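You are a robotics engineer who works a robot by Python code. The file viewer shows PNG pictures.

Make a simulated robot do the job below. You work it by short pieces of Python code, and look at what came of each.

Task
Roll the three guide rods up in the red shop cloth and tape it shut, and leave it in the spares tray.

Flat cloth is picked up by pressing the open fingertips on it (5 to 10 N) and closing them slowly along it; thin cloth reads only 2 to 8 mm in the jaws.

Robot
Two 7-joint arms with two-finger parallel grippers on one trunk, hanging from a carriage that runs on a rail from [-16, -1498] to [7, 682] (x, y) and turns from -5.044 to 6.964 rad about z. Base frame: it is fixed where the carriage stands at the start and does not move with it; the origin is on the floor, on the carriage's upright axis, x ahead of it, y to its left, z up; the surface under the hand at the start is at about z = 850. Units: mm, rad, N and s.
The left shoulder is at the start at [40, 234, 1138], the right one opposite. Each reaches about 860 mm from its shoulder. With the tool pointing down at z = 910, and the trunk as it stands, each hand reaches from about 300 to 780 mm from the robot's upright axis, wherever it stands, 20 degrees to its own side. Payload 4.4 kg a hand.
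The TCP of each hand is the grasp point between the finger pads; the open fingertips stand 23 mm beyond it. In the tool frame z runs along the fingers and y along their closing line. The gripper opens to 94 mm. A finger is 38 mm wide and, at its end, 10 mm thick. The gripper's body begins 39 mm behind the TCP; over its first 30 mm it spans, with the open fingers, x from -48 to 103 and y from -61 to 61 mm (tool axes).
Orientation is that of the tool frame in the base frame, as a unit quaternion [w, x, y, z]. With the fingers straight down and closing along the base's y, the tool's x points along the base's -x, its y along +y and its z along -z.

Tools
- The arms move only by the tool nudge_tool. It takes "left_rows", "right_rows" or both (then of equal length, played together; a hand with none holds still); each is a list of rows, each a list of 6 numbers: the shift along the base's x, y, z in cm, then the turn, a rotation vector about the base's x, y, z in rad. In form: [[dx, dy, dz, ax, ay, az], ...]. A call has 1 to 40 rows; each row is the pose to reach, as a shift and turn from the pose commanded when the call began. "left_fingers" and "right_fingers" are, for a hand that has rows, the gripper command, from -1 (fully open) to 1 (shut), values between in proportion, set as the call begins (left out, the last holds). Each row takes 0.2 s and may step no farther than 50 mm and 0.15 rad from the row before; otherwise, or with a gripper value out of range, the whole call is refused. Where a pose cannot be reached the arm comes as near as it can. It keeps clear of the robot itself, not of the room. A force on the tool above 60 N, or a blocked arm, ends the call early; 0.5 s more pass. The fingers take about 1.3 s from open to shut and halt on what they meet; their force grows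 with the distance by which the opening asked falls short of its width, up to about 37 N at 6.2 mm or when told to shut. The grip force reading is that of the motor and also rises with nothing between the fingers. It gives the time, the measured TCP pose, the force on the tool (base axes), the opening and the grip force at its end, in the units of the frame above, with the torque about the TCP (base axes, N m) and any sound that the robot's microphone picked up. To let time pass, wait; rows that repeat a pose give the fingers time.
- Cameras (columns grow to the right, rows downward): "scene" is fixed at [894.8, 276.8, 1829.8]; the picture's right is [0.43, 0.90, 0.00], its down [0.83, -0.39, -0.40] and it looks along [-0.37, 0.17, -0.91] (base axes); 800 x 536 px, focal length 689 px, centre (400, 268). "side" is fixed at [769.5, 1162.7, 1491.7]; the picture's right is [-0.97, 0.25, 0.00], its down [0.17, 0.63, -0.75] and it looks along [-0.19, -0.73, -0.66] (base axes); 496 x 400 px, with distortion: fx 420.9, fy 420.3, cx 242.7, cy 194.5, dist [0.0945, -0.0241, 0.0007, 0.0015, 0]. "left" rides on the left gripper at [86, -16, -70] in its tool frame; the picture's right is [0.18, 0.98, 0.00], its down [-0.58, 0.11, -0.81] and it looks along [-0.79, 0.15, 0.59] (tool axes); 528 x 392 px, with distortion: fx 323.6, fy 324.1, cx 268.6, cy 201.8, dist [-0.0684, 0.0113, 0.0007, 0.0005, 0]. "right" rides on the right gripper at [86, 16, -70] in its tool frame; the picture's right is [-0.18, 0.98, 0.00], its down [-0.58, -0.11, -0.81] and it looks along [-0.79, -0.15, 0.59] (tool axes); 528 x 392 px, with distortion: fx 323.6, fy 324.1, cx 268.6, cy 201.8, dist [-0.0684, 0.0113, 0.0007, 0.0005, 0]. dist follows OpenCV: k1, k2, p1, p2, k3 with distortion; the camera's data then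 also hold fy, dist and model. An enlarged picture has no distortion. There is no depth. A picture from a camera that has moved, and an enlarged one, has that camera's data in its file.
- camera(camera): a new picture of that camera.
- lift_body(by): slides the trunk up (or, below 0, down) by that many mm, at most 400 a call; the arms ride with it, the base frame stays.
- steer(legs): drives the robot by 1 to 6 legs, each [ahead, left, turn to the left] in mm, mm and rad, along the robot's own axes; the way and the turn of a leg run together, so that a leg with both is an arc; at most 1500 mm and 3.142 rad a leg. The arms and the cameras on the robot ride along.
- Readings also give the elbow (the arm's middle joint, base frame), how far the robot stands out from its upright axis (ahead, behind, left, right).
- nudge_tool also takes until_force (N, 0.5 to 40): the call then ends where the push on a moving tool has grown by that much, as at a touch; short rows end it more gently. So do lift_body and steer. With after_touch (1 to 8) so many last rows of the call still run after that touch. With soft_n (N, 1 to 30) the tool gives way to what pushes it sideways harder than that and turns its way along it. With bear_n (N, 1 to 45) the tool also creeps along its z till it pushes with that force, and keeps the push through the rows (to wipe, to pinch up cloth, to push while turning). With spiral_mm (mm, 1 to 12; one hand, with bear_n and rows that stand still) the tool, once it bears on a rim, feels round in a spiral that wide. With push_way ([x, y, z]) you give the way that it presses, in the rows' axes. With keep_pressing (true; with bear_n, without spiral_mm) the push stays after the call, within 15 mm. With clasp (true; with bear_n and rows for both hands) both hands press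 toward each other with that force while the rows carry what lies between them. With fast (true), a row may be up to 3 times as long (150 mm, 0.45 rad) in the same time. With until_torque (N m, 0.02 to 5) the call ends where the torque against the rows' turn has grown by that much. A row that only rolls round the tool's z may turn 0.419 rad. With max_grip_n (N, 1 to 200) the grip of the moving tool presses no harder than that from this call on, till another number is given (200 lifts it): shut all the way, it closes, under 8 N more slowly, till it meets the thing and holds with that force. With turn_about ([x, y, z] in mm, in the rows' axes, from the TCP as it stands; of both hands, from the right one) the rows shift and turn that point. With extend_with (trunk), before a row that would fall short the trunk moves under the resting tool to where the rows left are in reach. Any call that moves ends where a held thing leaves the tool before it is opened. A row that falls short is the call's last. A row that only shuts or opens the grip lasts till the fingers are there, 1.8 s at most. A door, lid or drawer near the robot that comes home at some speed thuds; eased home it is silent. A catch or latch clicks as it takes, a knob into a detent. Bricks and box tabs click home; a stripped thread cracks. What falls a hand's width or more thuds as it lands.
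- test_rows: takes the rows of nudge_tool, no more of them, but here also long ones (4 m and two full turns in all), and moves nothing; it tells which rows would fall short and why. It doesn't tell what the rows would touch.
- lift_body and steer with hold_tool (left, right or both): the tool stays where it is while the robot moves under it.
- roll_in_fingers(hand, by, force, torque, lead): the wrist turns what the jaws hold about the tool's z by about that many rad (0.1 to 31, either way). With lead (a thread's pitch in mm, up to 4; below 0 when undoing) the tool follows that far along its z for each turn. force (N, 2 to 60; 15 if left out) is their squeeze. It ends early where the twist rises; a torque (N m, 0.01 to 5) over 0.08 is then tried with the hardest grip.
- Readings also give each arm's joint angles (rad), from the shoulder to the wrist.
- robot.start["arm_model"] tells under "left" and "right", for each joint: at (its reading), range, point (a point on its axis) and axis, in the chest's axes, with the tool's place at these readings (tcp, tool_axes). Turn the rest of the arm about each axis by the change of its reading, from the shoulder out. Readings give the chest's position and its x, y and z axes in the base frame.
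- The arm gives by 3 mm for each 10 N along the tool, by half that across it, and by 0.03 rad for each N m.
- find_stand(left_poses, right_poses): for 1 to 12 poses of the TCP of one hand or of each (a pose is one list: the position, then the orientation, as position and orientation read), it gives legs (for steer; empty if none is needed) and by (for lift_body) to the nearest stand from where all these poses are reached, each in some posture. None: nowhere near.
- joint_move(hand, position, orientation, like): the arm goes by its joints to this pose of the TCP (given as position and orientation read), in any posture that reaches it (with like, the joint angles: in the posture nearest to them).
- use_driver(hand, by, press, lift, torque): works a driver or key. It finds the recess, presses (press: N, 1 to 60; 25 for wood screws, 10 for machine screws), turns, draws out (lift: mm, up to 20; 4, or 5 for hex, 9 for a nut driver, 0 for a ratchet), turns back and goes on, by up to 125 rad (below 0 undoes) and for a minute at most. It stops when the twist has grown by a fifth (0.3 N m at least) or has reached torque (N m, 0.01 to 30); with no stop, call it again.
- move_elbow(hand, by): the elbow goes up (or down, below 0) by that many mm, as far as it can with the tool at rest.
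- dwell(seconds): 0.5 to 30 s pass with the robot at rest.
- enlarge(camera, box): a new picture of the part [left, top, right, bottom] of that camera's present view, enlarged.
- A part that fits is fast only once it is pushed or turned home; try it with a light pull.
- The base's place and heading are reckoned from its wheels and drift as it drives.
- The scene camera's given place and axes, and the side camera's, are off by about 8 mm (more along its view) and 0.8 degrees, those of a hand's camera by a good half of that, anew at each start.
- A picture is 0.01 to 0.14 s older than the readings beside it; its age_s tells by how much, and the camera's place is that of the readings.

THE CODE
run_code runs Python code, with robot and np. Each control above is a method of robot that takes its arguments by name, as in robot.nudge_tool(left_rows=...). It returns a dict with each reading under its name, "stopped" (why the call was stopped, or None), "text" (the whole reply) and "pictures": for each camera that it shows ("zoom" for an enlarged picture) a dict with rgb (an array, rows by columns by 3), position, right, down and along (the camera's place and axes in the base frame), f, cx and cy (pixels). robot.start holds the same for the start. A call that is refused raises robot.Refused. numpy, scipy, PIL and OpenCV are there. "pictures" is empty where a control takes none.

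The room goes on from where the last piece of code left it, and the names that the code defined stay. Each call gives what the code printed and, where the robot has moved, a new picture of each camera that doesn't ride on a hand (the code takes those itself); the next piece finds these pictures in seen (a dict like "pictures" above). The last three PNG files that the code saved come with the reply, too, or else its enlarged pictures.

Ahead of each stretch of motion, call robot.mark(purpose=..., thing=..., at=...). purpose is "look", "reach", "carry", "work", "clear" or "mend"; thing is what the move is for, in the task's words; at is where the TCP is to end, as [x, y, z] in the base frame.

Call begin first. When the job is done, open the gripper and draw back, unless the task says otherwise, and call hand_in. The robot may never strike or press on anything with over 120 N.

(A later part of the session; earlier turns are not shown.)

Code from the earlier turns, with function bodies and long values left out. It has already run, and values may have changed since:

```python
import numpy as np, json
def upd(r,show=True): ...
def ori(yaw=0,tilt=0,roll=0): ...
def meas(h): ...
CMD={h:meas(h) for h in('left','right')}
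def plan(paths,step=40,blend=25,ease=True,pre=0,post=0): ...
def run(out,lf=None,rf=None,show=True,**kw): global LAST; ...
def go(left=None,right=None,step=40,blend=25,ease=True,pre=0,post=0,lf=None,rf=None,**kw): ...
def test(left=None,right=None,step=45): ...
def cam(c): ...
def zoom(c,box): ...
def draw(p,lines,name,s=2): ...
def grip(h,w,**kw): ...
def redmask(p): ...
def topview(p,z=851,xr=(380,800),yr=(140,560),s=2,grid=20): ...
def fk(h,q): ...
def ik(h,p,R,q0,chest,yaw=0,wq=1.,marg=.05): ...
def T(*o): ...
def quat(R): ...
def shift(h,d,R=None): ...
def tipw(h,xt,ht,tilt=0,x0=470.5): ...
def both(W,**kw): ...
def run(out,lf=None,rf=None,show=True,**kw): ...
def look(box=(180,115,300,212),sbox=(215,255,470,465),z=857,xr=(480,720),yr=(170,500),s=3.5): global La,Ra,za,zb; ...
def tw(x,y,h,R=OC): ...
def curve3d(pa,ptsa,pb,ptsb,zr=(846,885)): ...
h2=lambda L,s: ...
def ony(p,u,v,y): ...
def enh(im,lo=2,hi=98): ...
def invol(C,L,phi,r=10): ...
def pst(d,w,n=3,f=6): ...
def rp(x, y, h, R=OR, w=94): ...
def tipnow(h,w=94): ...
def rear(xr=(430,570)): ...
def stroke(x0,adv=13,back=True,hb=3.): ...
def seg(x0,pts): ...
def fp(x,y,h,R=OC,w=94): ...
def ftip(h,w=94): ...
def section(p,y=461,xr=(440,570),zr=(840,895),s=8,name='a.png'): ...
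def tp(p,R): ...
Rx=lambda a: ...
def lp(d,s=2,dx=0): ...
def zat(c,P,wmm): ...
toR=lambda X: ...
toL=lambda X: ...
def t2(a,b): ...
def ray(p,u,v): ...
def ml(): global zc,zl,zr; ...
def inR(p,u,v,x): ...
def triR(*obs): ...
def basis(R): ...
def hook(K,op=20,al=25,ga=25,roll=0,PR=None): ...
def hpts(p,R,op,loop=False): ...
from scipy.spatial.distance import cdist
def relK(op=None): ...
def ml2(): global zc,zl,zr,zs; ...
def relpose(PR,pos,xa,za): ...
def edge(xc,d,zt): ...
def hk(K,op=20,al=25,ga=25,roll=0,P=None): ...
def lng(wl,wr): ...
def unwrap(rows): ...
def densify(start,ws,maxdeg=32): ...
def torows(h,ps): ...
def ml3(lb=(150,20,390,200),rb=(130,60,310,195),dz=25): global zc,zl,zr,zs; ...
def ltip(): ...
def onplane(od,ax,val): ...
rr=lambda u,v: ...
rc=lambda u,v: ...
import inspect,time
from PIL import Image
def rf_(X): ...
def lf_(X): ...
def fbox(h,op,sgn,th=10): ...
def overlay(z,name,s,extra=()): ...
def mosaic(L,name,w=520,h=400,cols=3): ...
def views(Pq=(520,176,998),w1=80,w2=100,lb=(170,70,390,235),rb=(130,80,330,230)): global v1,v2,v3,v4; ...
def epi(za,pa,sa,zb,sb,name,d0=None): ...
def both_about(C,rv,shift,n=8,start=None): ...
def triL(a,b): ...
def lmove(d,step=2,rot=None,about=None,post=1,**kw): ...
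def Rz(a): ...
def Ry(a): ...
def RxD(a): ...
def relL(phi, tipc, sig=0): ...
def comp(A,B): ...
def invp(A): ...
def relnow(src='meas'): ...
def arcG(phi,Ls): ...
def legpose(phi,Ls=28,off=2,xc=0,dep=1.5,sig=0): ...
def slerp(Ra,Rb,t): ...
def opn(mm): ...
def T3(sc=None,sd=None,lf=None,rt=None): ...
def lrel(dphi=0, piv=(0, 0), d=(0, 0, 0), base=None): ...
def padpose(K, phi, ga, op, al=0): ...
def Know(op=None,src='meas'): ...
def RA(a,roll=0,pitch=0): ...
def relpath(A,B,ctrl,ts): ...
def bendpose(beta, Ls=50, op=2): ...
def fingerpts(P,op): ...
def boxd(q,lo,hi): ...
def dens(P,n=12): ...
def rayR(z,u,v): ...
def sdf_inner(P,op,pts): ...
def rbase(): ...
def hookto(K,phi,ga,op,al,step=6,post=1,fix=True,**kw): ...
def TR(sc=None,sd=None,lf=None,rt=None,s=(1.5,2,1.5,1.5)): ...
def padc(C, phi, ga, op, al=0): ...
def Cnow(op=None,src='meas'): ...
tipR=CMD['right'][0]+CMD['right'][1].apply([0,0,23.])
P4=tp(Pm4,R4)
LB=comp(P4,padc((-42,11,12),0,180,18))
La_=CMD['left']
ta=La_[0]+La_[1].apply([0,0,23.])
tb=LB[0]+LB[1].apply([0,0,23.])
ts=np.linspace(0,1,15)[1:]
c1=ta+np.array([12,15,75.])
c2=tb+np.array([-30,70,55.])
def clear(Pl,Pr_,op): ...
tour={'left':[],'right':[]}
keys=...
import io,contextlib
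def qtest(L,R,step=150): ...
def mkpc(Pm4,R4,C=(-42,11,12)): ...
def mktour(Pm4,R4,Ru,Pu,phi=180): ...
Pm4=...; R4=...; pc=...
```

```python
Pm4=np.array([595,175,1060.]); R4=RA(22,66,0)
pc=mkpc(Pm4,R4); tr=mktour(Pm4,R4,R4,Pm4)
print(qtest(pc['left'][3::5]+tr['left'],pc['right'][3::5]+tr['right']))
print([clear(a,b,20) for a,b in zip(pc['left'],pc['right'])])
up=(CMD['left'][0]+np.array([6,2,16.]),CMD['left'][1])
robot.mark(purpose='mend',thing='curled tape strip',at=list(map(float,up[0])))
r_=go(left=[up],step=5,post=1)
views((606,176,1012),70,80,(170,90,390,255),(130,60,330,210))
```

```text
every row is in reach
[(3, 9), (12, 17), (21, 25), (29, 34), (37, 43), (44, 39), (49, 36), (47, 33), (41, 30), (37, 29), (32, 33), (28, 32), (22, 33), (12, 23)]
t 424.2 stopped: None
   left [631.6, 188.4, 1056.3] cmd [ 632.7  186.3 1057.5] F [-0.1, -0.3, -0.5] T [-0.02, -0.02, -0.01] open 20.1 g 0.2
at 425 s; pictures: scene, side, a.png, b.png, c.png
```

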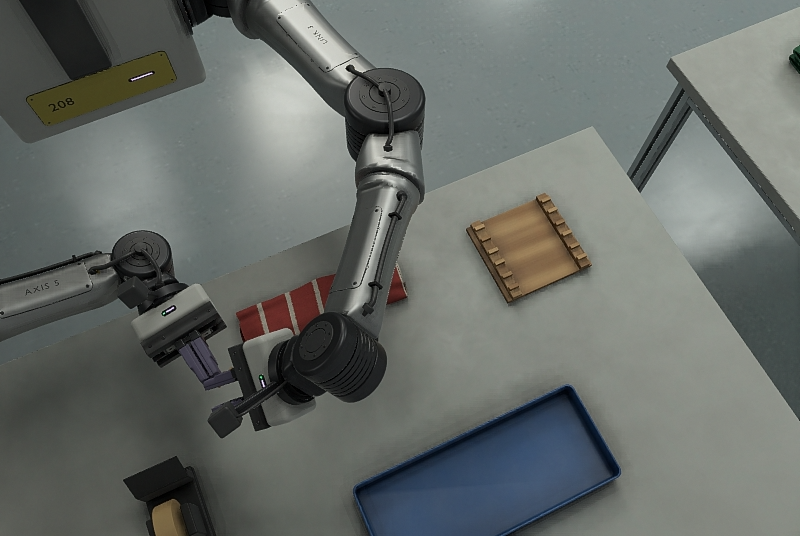

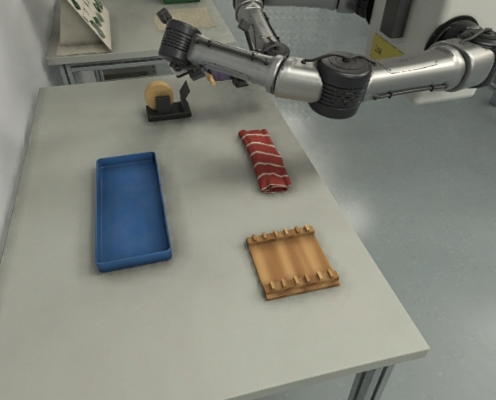

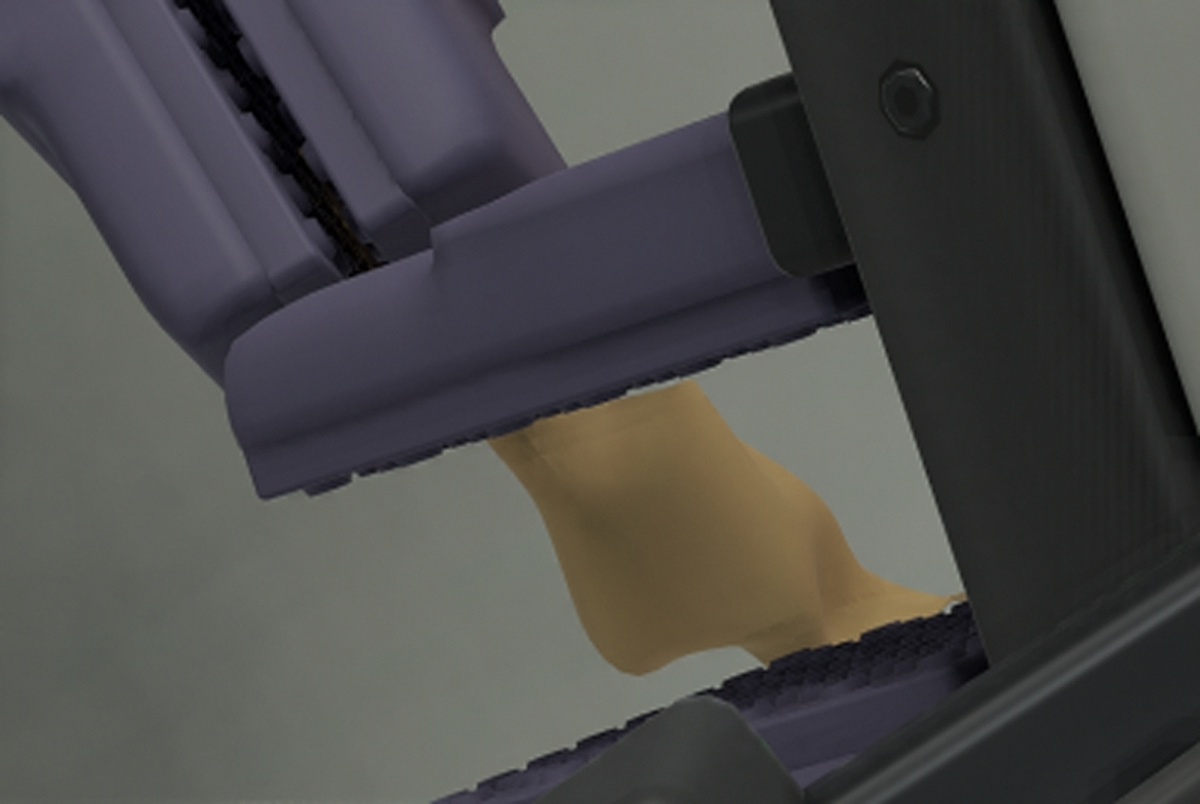

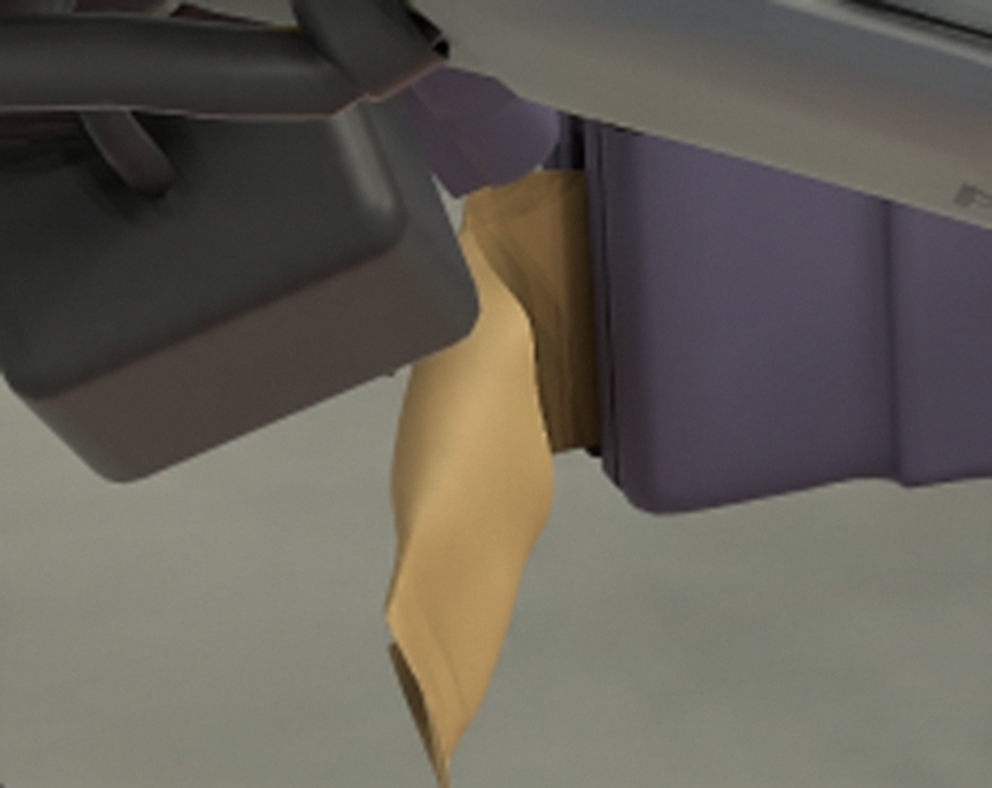

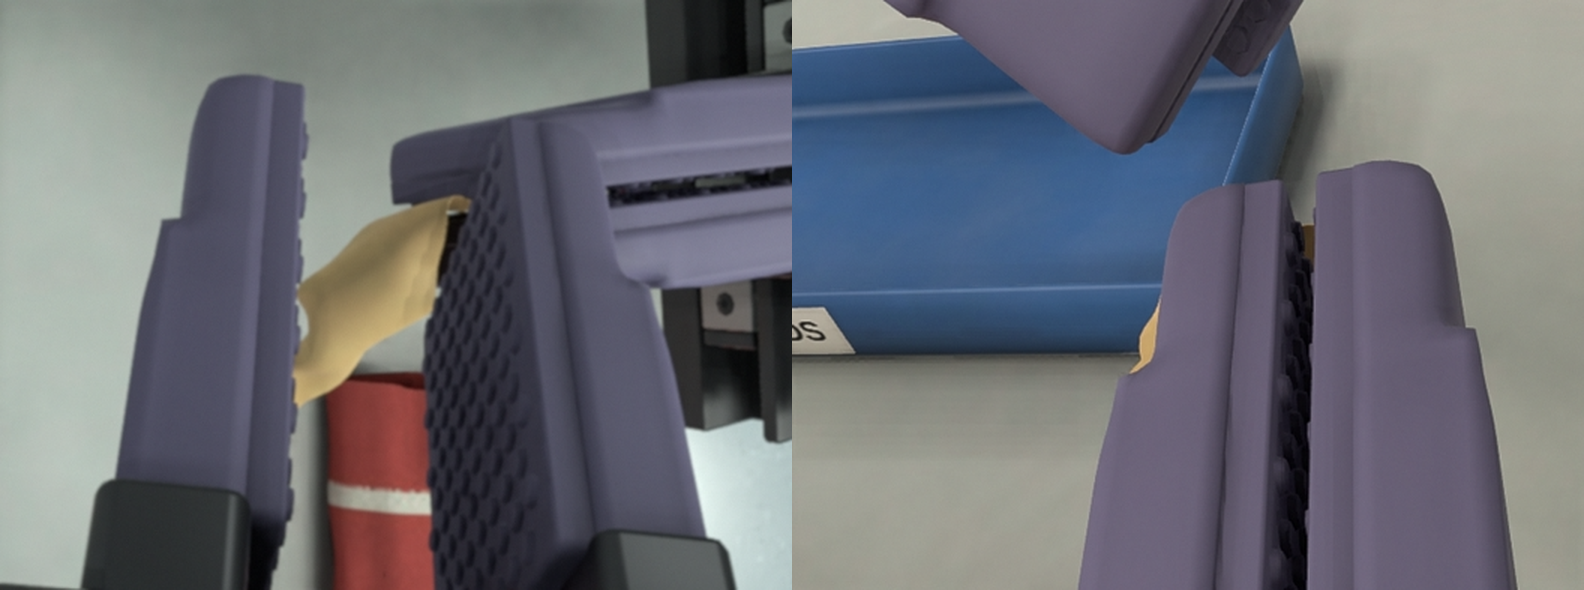

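```python
views((610,180,1000),90,110,(170,90,390,255),(130,60,330,210))
```

```text
at 429 s; pictures: a.png, b.png, c.png
```

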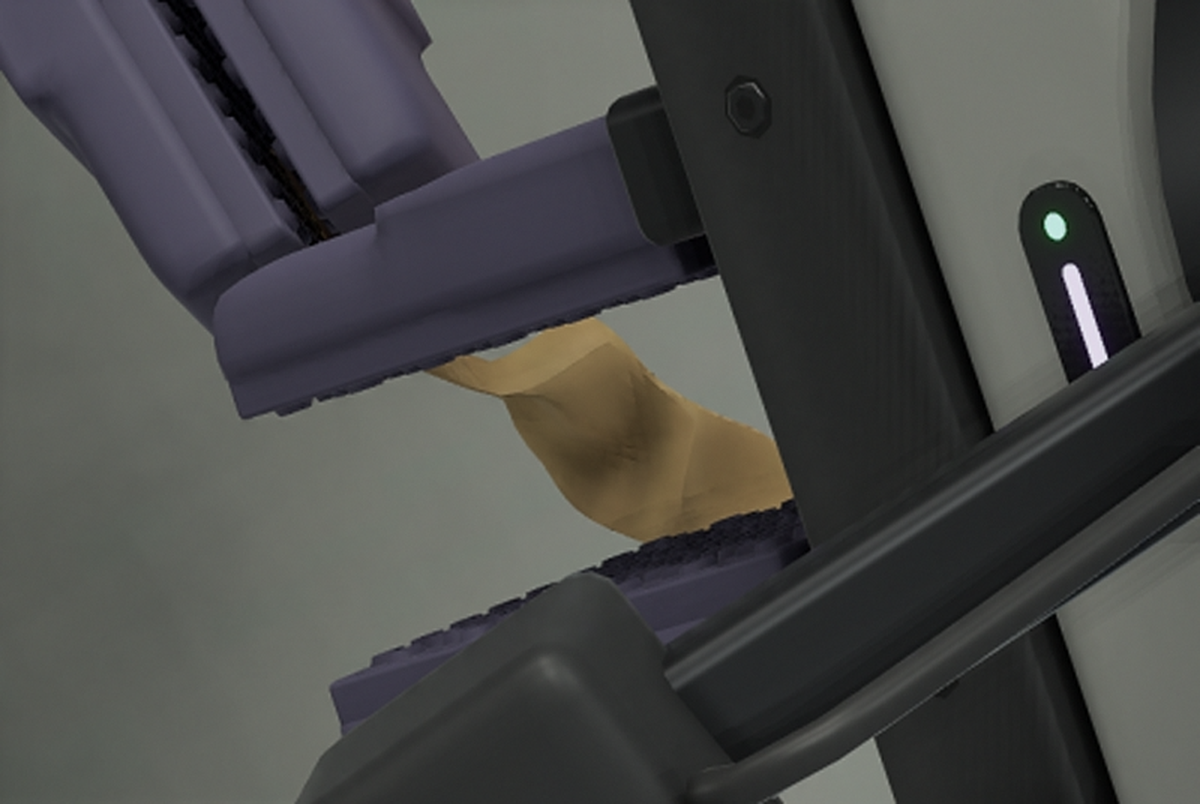

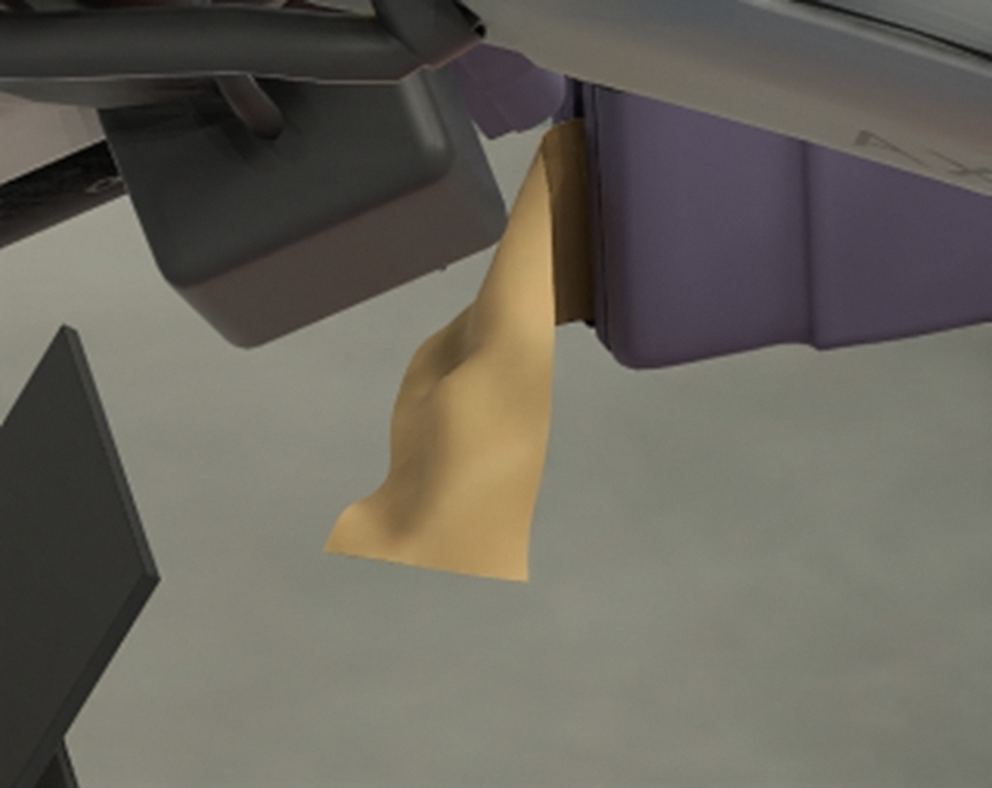

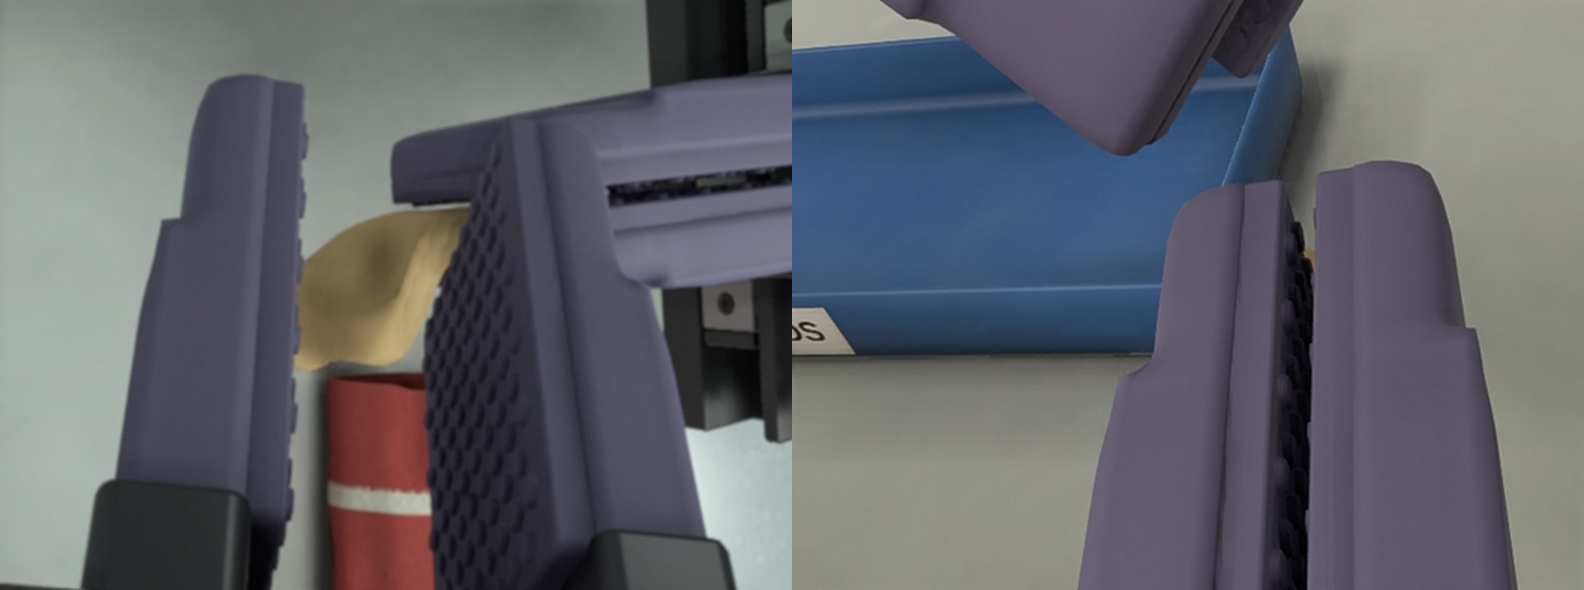

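```python
B=[]
for i in range(9):
    B.append(zat('side',np.array((610,180,1000.)),110)); time.sleep(0.05)
mosaic(B,'a.png',w=496,h=394)
print([b.get('age_s') for b in B])
print(robot.camera(camera='scene')['text'][:200])
```

```text
[0.032, 0.035, 0.027, 0.02, 0.036, 0.029, 0.045, 0.038, 0.02]
taken
at 435 s; pictures: a.png
```

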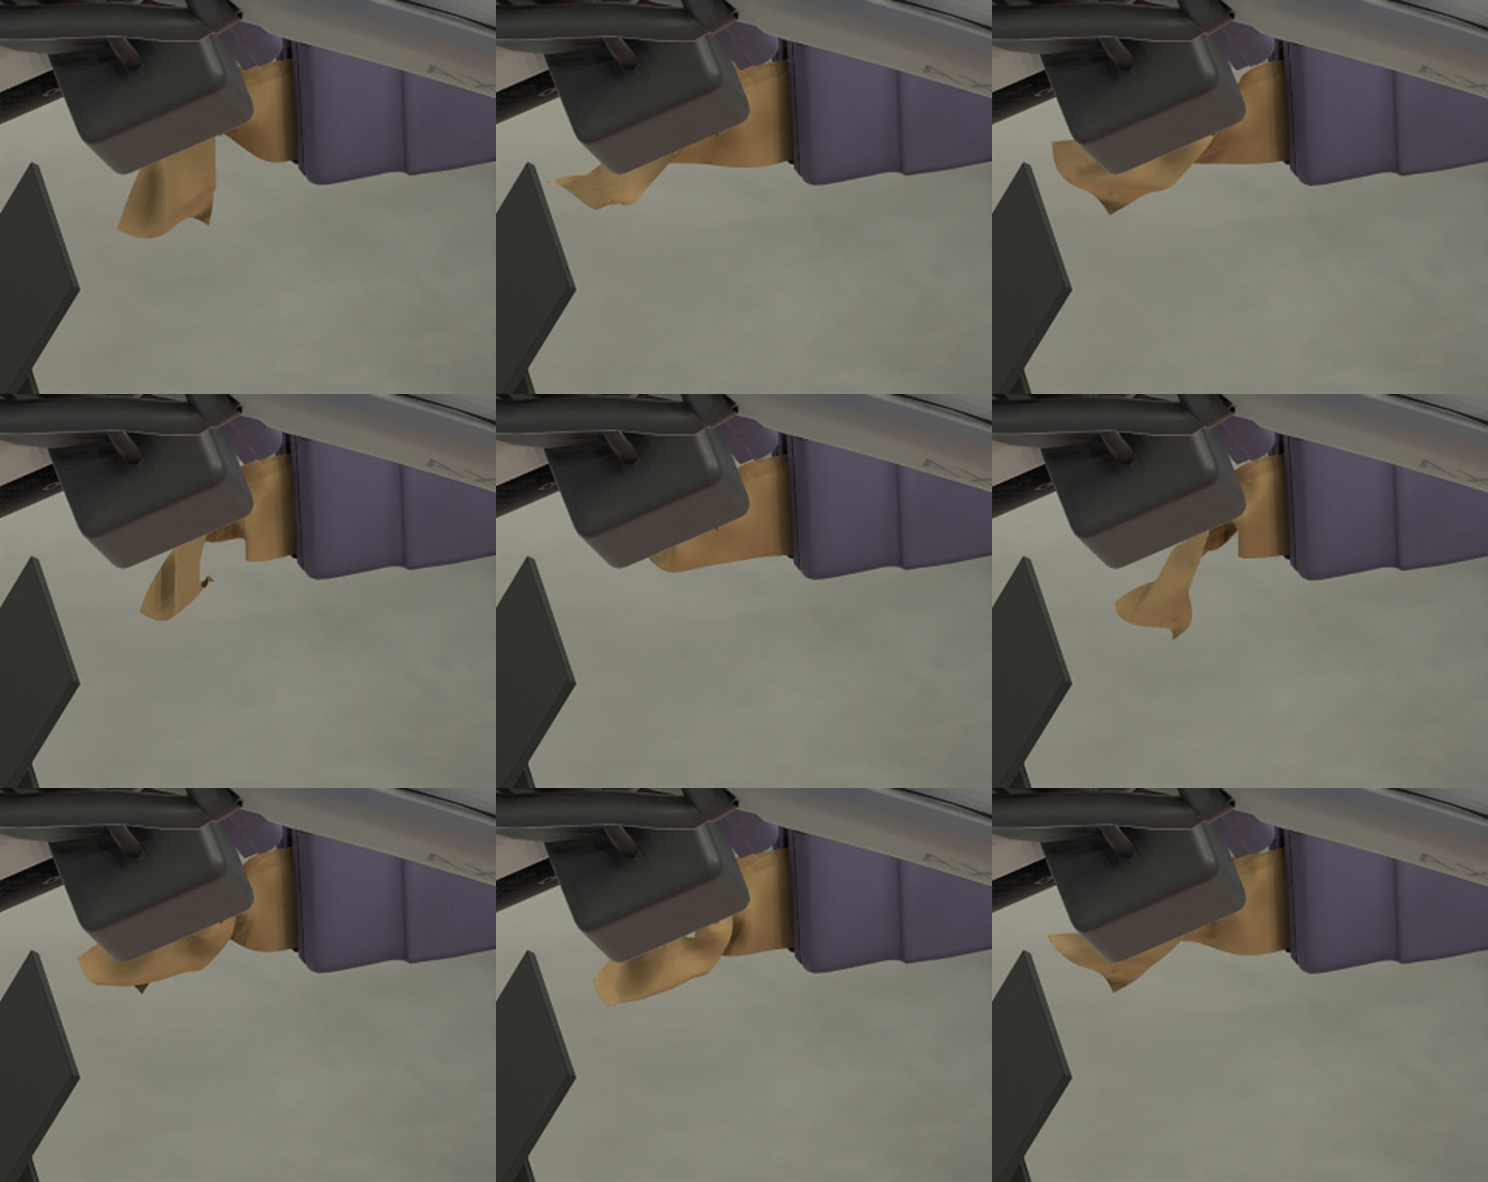

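```python
robot.mark(purpose='mend',thing='fluttering tape strip',at=list(map(float,CMD['right'][0])))
r_=robot.nudge_tool(right_rows=[[0,0,0,0,0,0]]*4,right_fingers=1,max_grip_n=6)
print(r_['stopped'],r_['right_opening'],r_['right_gripper_force'],r_['clock'])
LAST=r_
B=[]
for i in range(6):
    B.append(zat('side',np.array((610,180,1000.)),110)); time.sleep(0.05)
mosaic(B,'a.png',w=496,h=394)
```

```text
None 1.7 7.7 436.3
at 436 s; pictures: scene, side, a.png
```

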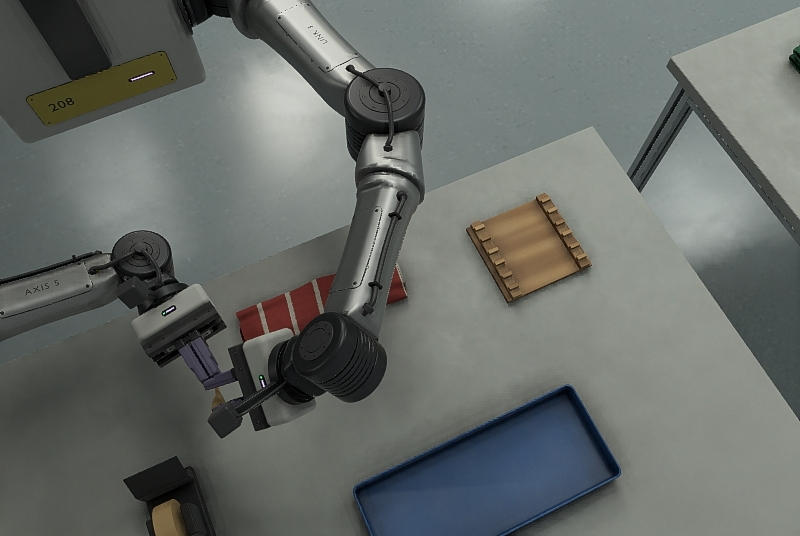

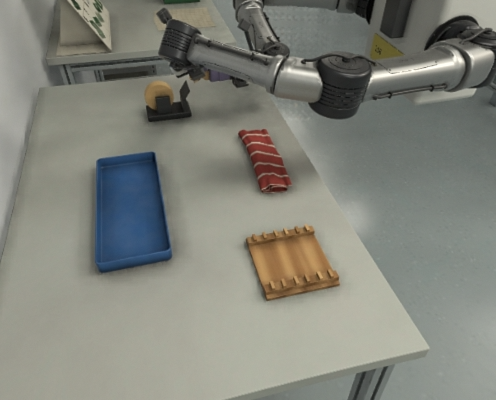

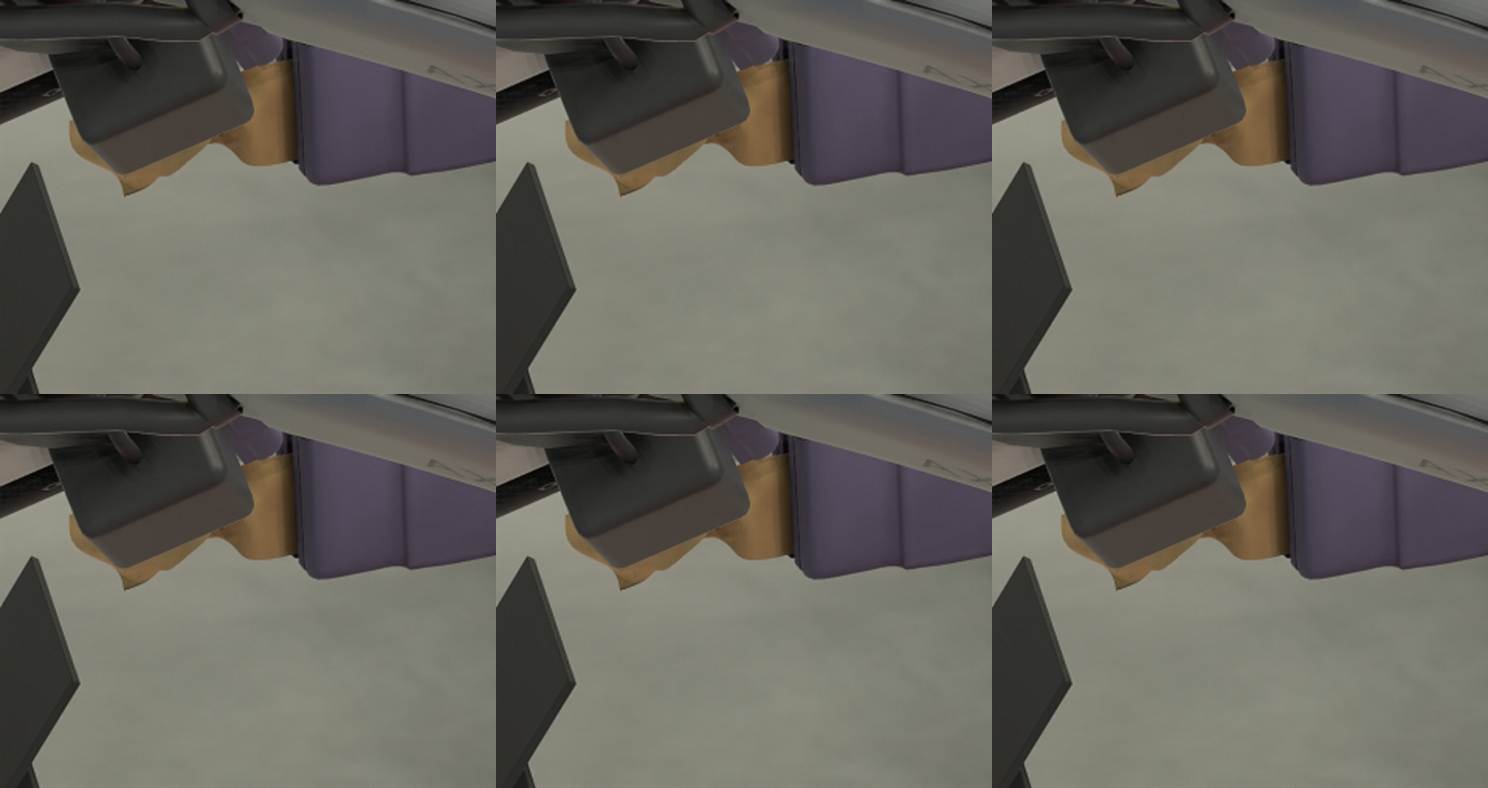

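```python
B=[zat('side',np.array((625,175,1005.)),110),zat('scene',np.array((625,175,1005.)),110),zoom('left',[120,90,390,290])]
r_=robot.dwell(seconds=0.5); print(r_['clock'],r_['right_opening'],r_['right_gripper_force']); LAST=r_
B+=[zat('side',np.array((625,175,1005.)),110),zat('scene',np.array((625,175,1005.)),110),zoom('left',[120,90,390,290])]
mosaic(B,'a.png',w=520,h=394)
```

```text
436.8 1.7 8.0
at 437 s; pictures: scene, side, a.png
```

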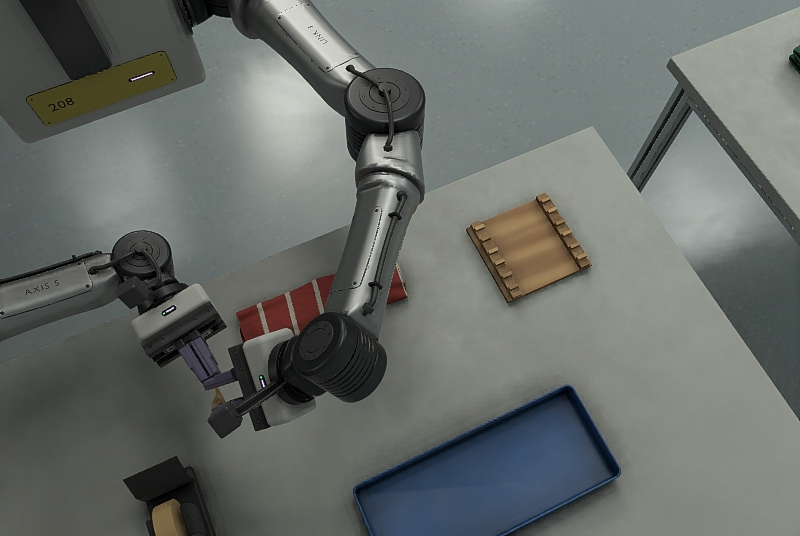

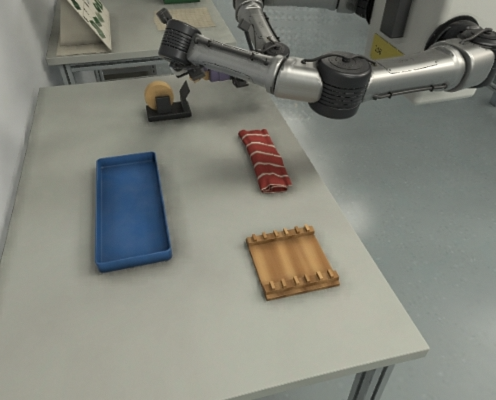

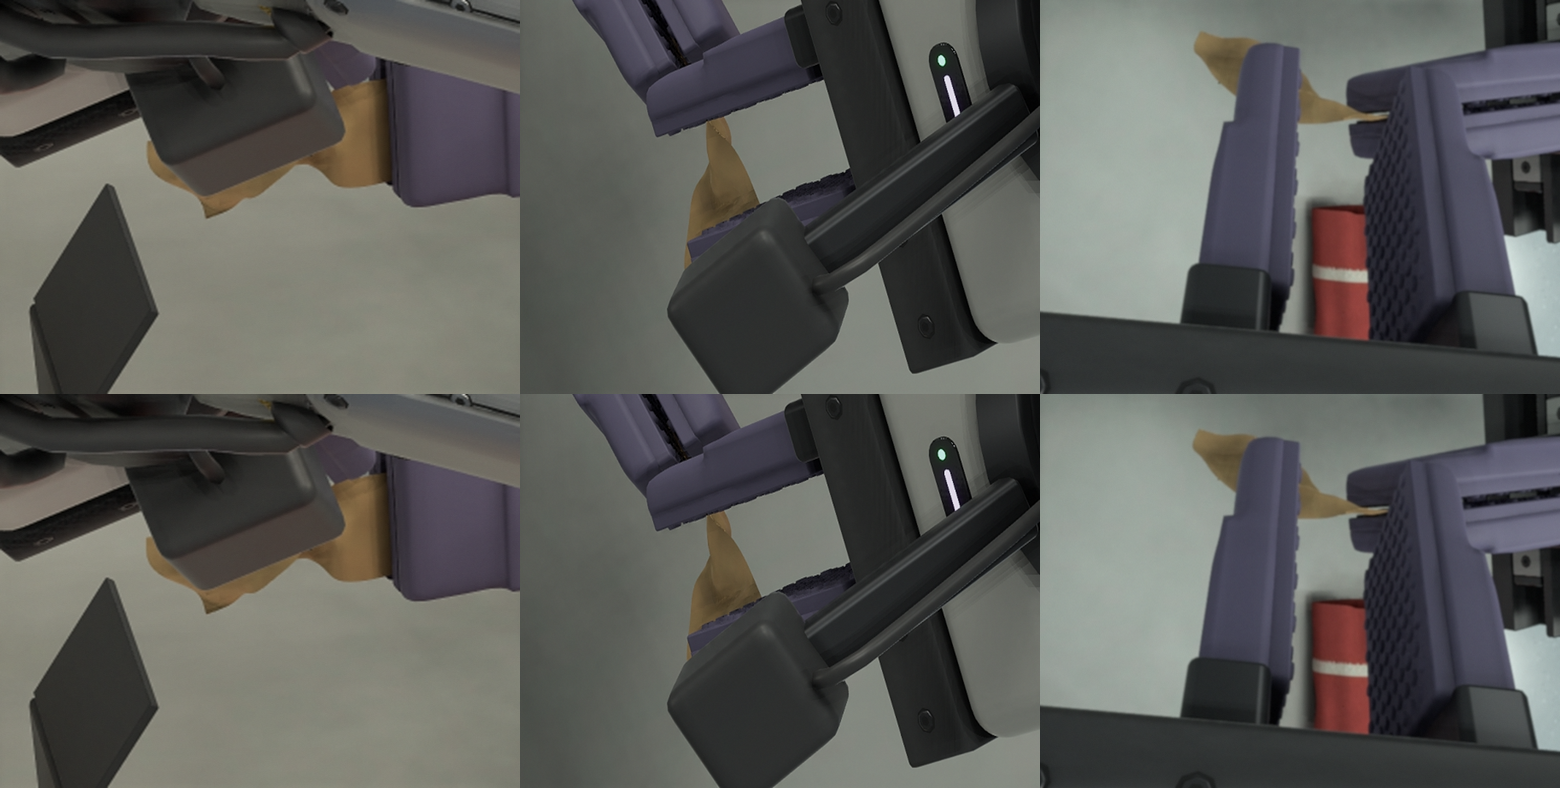

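```python
import traceback
try: upd(LAST)
except Exception as e: print('upd',e)
print(CMD['left'][0],CMD['right'][0],meas('left')[0],meas('right')[0])
YC=327
def laypaths(Lyaw,tl=-72):
    ta=CMD['left'][0]+CMD['left'][1].apply([0,0,23.]); tr_=CMD['right'][0]+CMD['right'][1].apply([0,0,23.])
    RLf=ori(Lyaw); RRf=ori(-2,tl)
    tb=np.array([520,YC,945.]); tc=np.array([438,YC+2,918.])
    L=[];R=[]
    for t in np.linspace(0,1,13)[1:]:
        c=(1-t)**3*ta+3*t*(1-t)**2*(ta+[25,25,70])+3*t*t*(1-t)*(tb+[45,0,90])+t**3*tb
        u=np.clip((t-0.08)/0.85,0,1); u=u*u*(3-2*u)
        if abs(Lyaw)>90: Rl=slerp(CMD['left'][1],RLf,u)
        else:
            Rm=ori(95); Rl=slerp(CMD['left'][1],Rm,u/0.55) if u<0.55 else slerp(Rm,RLf,(u-0.55)/0.45)
        L.append(tp(c,Rl))
        w=np.clip((t-0.1)/0.9,0,1); c=(1-w)**3*tr_+3*w*(1-w)**2*(tr_+[-70,30,-5])+3*w*w*(1-w)*(tc+[-5,-25,75])+w**3*tc
        R.append(tp(c,slerp(CMD['right'][1],RRf,w*w*(3-2*w))))
    return L,R
for Lyaw in (178,-2):
    L,R=laypaths(Lyaw)
    print(Lyaw,[round(float(cdist(hpts(a[0],a[1],20),hpts(b[0],b[1],2)).min())) for a,b in zip(L,R)])
    print('  ',qtest(L,R,60))
    def Lo(t): return Rz(-2)*Ry(t)*Rz(2)*ori(Lyaw)
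    print('  tilt check',np.round(Lo(50).apply([0,0,1]),2))
    for (lt,rt,z) in ((55,-100,960),(55,-115,980),(65,-105,980),(45,-125,990)):
        L2=L[5::6]+[tw(507,YC,4,Lo(0)),tw(505,YC,50,Lo(10)),tp(np.array([495,YC,z*1.]),Lo(lt))]
        R2=R[5::6]+[tw(441,YC+2,11,ori(-2,-72)),tw(450,YC+2,45,ori(-2,-80)),tp(np.array([490,YC,z-5.]),ori(-2,rt))]
        print('  ',lt,rt,z,qtest(L2,R2,100))
```

```text
t 436.8 stopped None
  left [631.6, 188.5, 1056.1] [0.414, 0.657, -0.608, 0.165] F [0.4, -0.2, 0.2] T [0.01, 0.0, -0.01] open 20.1 g 0.0
  right [574.9, 161.8, 1019.9] [-0.06, 0.703, 0.059, 0.706] F [0.7, 0.5, 0.5] T [-0.02, 0.0, -0.01] open 1.7 g 8.0
[ 632.65014741  186.25055751 1057.54940226] [ 577.34942168  161.00609191 1020.        ] [ 631.6  188.5 1056.1] [ 574.9  161.8 1019.9]
178 [21, 38, 55, 69, 79, 82, 84, 84, 81, 76, 69, 58]
   every row is in reach
  tilt check [-0.77  0.03 -0.64]
   55 -100 960 every row is in reach
   55 -115 980 right hand would fall short: row 8, 9, 10 (row 8: joint 2, 6 at its end (1 is at the shoulder); short by 5.0 mm and 0.052 rad; another posture of the arm reaches the last
   65 -105 980 left hand would fall short: row 10 (row 10: joint 5, 6 at its end (1 is at the shoulder); short by 5.0 mm and 0.07 rad; the last pose is in reach with the trunk moved by 
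   45 -125 990 right hand would fall short: row 9, 10, 11 (row 9: joint 2, 6 at its end (1 is at the shoulder); short by 27.0 mm and 0.279 rad; the last pose is in reach with the trunk 
-2 [21, 39, 60, 73, 77, 63, 56, 72, 71, 75, 69, 58]
   every row is in reach
  tilt check [-0.77  0.03 -0.64]
   55 -100 960 every row is in reach
   55 -115 980 right hand would fall short: row 14, 15, 16, 17 (row 14: joint 2, 6 at its end (1 is at the shoulder); short by 3.0 mm and 0.035 rad; another posture of the arm reaches t
   65 -105 980 left hand would fall short: row 18 (row 18: joint 5, 6 at its end (1 is at the shoulder); short by 5.0 mm and 0.07 rad; the last pose is in reach with the trunk moved by 
   45 -125 990 right hand would fall short: row 13, 14, 15, 16, 17 (row 13: joint 2, 6 at its end (1 is at the shoulder); short by 3.0 mm and 0.035 rad; the last pose is in reach with t
at 437 s; pictures: scene, side
```

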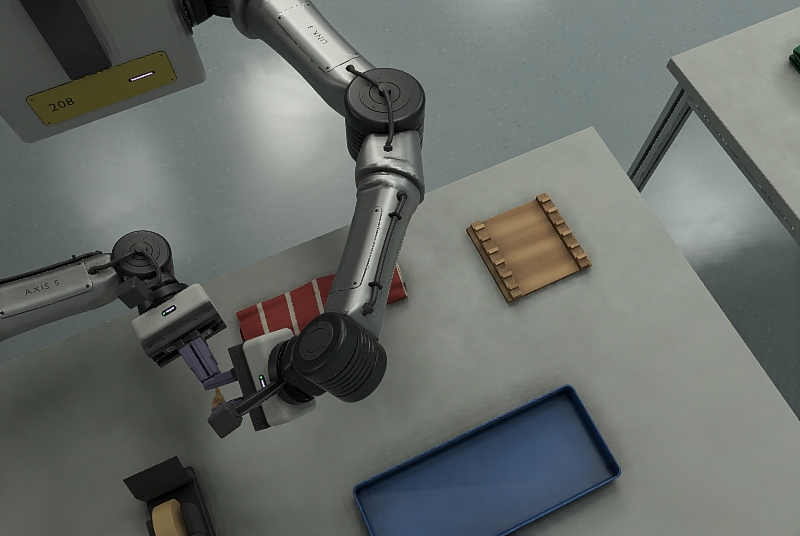

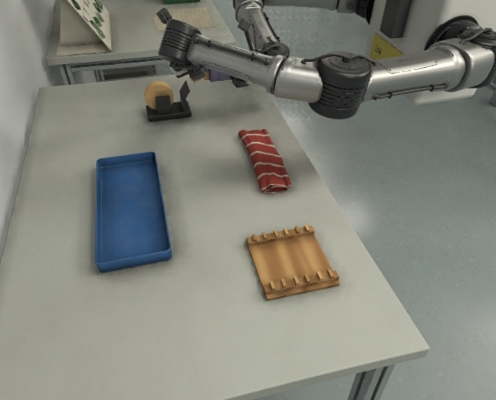

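```python
L,R=laypaths(178)
print(np.round([r[0][2] for r in R]),np.round([hpts(r[0],r[1],2)[:,2].min() for r in R]))
robot.mark(purpose='carry',thing='tape strip',at=list(map(float,R[-1][0])))
r_=go(left=L,right=R,step=22,blend=0,post=1,lf=3)
print(LAST['left_joint angles'],LAST['right_joint angles'])
def views2(Pq,w1=130,w2=130,lb=(120,20,420,245),rb=(110,20,410,245)): views(Pq,w1,w2,lb,rb)
views2((475,328,885))
```

```text
[1020. 1019. 1017. 1014. 1010. 1004.  997.  987.  976.  961.  945.  925.] [972. 970. 963. 955. 945. 937. 929. 923. 917. 909. 897. 879.]
t 442.6 stopped: None
   left [518.6, 327.6, 969.4] cmd [520. 327. 968.] F [-0.3, 0.1, 0.5] T [0.03, -0.01, -0.01] open 4.0 g 0.1
   right [414.0, 331.5, 923.4] cmd [416.1 329.8 925.1] F [-0.2, -0.5, -0.6] T [0.03, 0.02, -0.01] open 1.7 g 8.3
[1.897, 0.649, -1.881, 1.803, 1.805, -1.408, 2.63] [1.829, -0.37, -2.051, 1.845, 0.709, -1.827, -2.356]
at 443 s; pictures: scene, side, a.png, b.png, c.png
```

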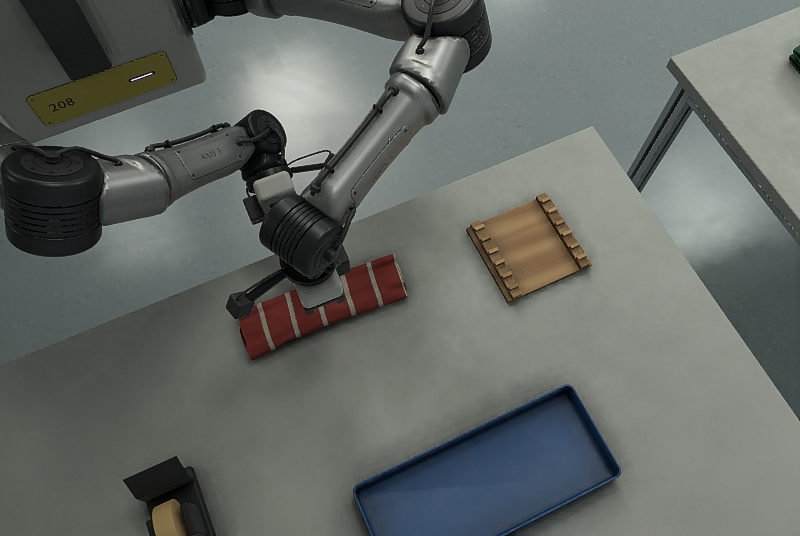

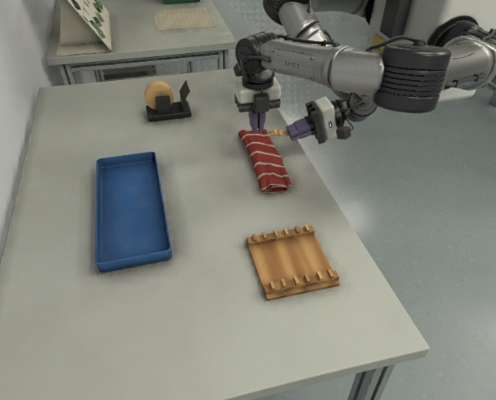

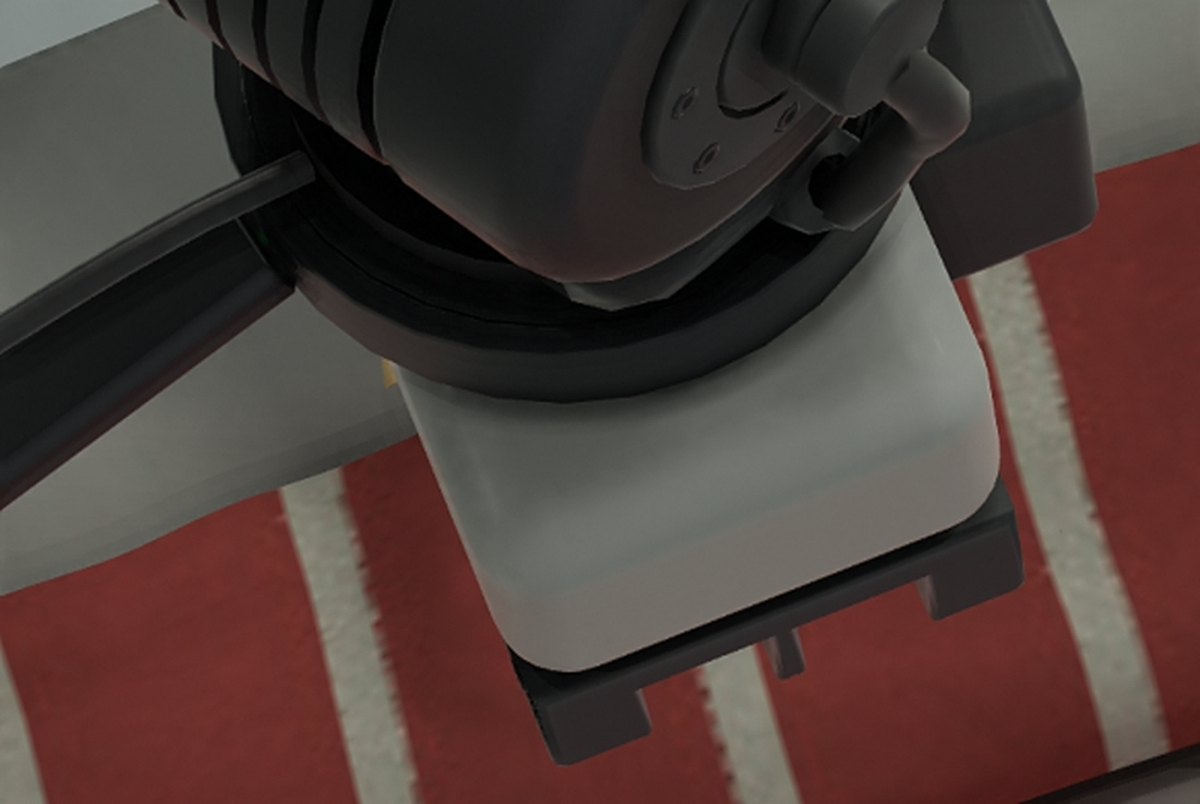

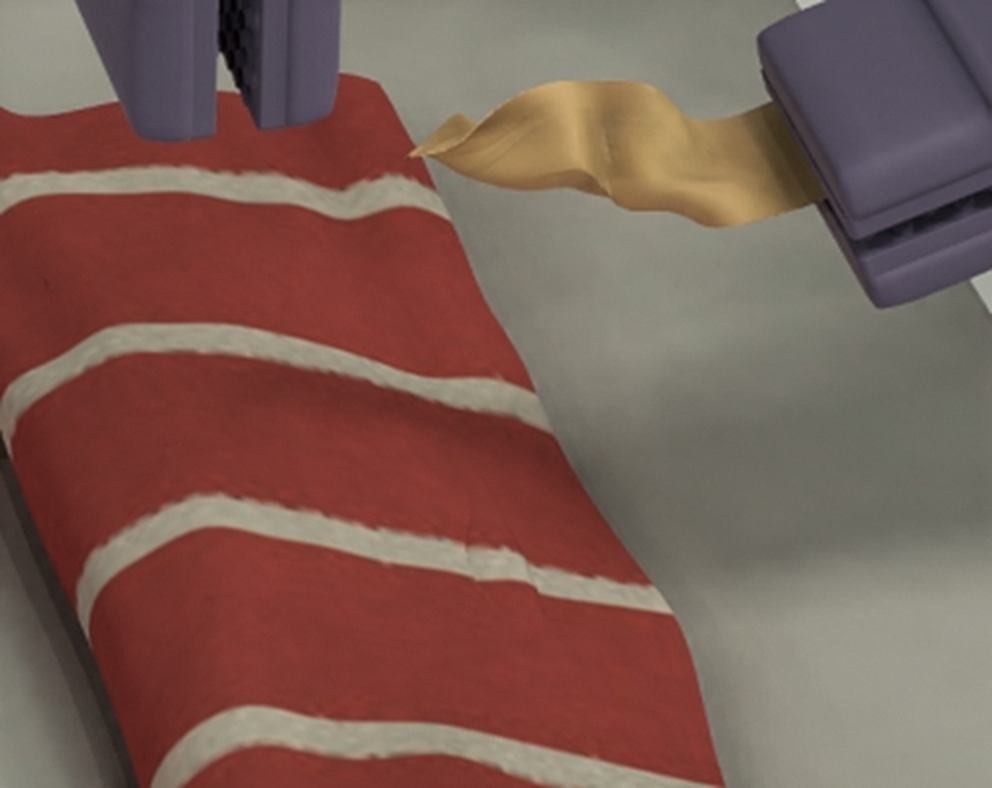

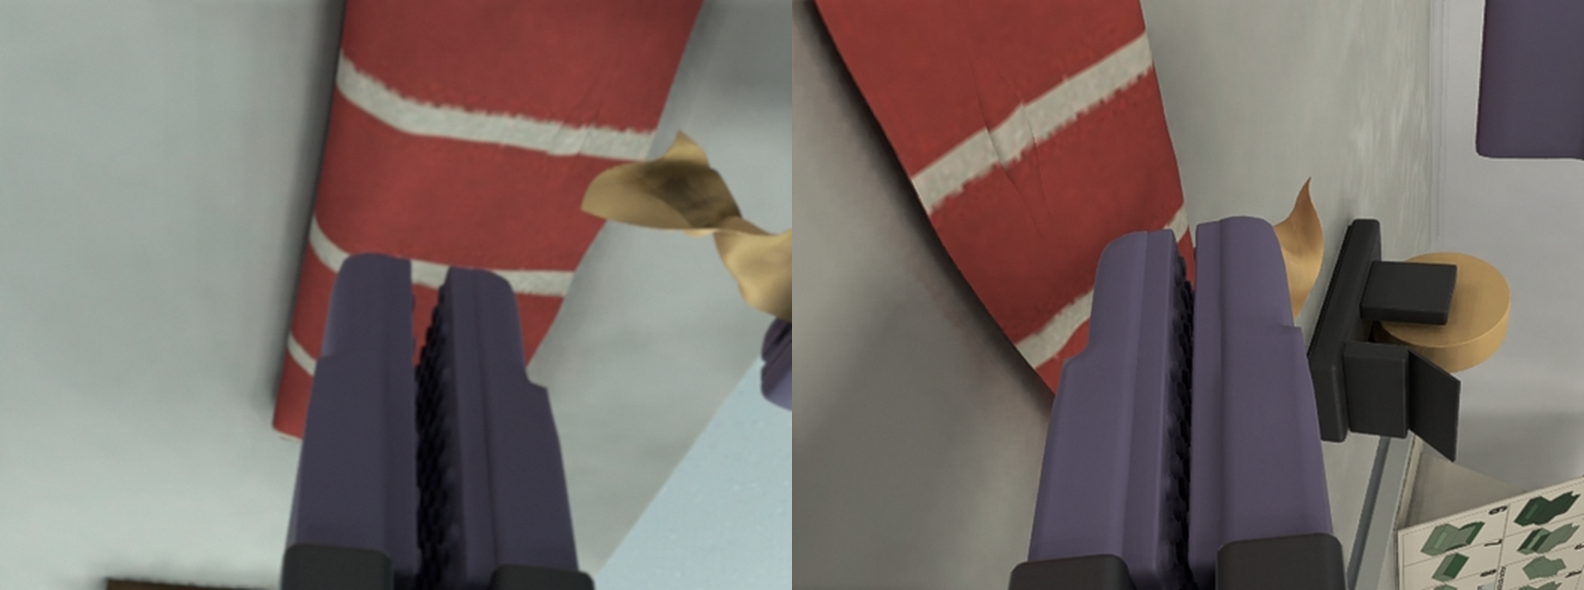

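```python
v2=zat('side',np.array((465,326,918.)),85); v3=zoom('left',[310,50,510,200]); v4=zoom('right',[240,60,360,150]); v1=zat('scene',np.array((470,325,915.)),100)
Image.fromarray(v2['rgb']).resize((992,788),Image.LANCZOS).save('a.png')
Image.fromarray(v3['rgb']).resize((1056,786),Image.LANCZOS).save('b.png')
Image.fromarray(v4['rgb']).resize((1056,786),Image.LANCZOS).save('c.png')
```

```text
at 443 s; pictures: a.png, b.png, c.png
```

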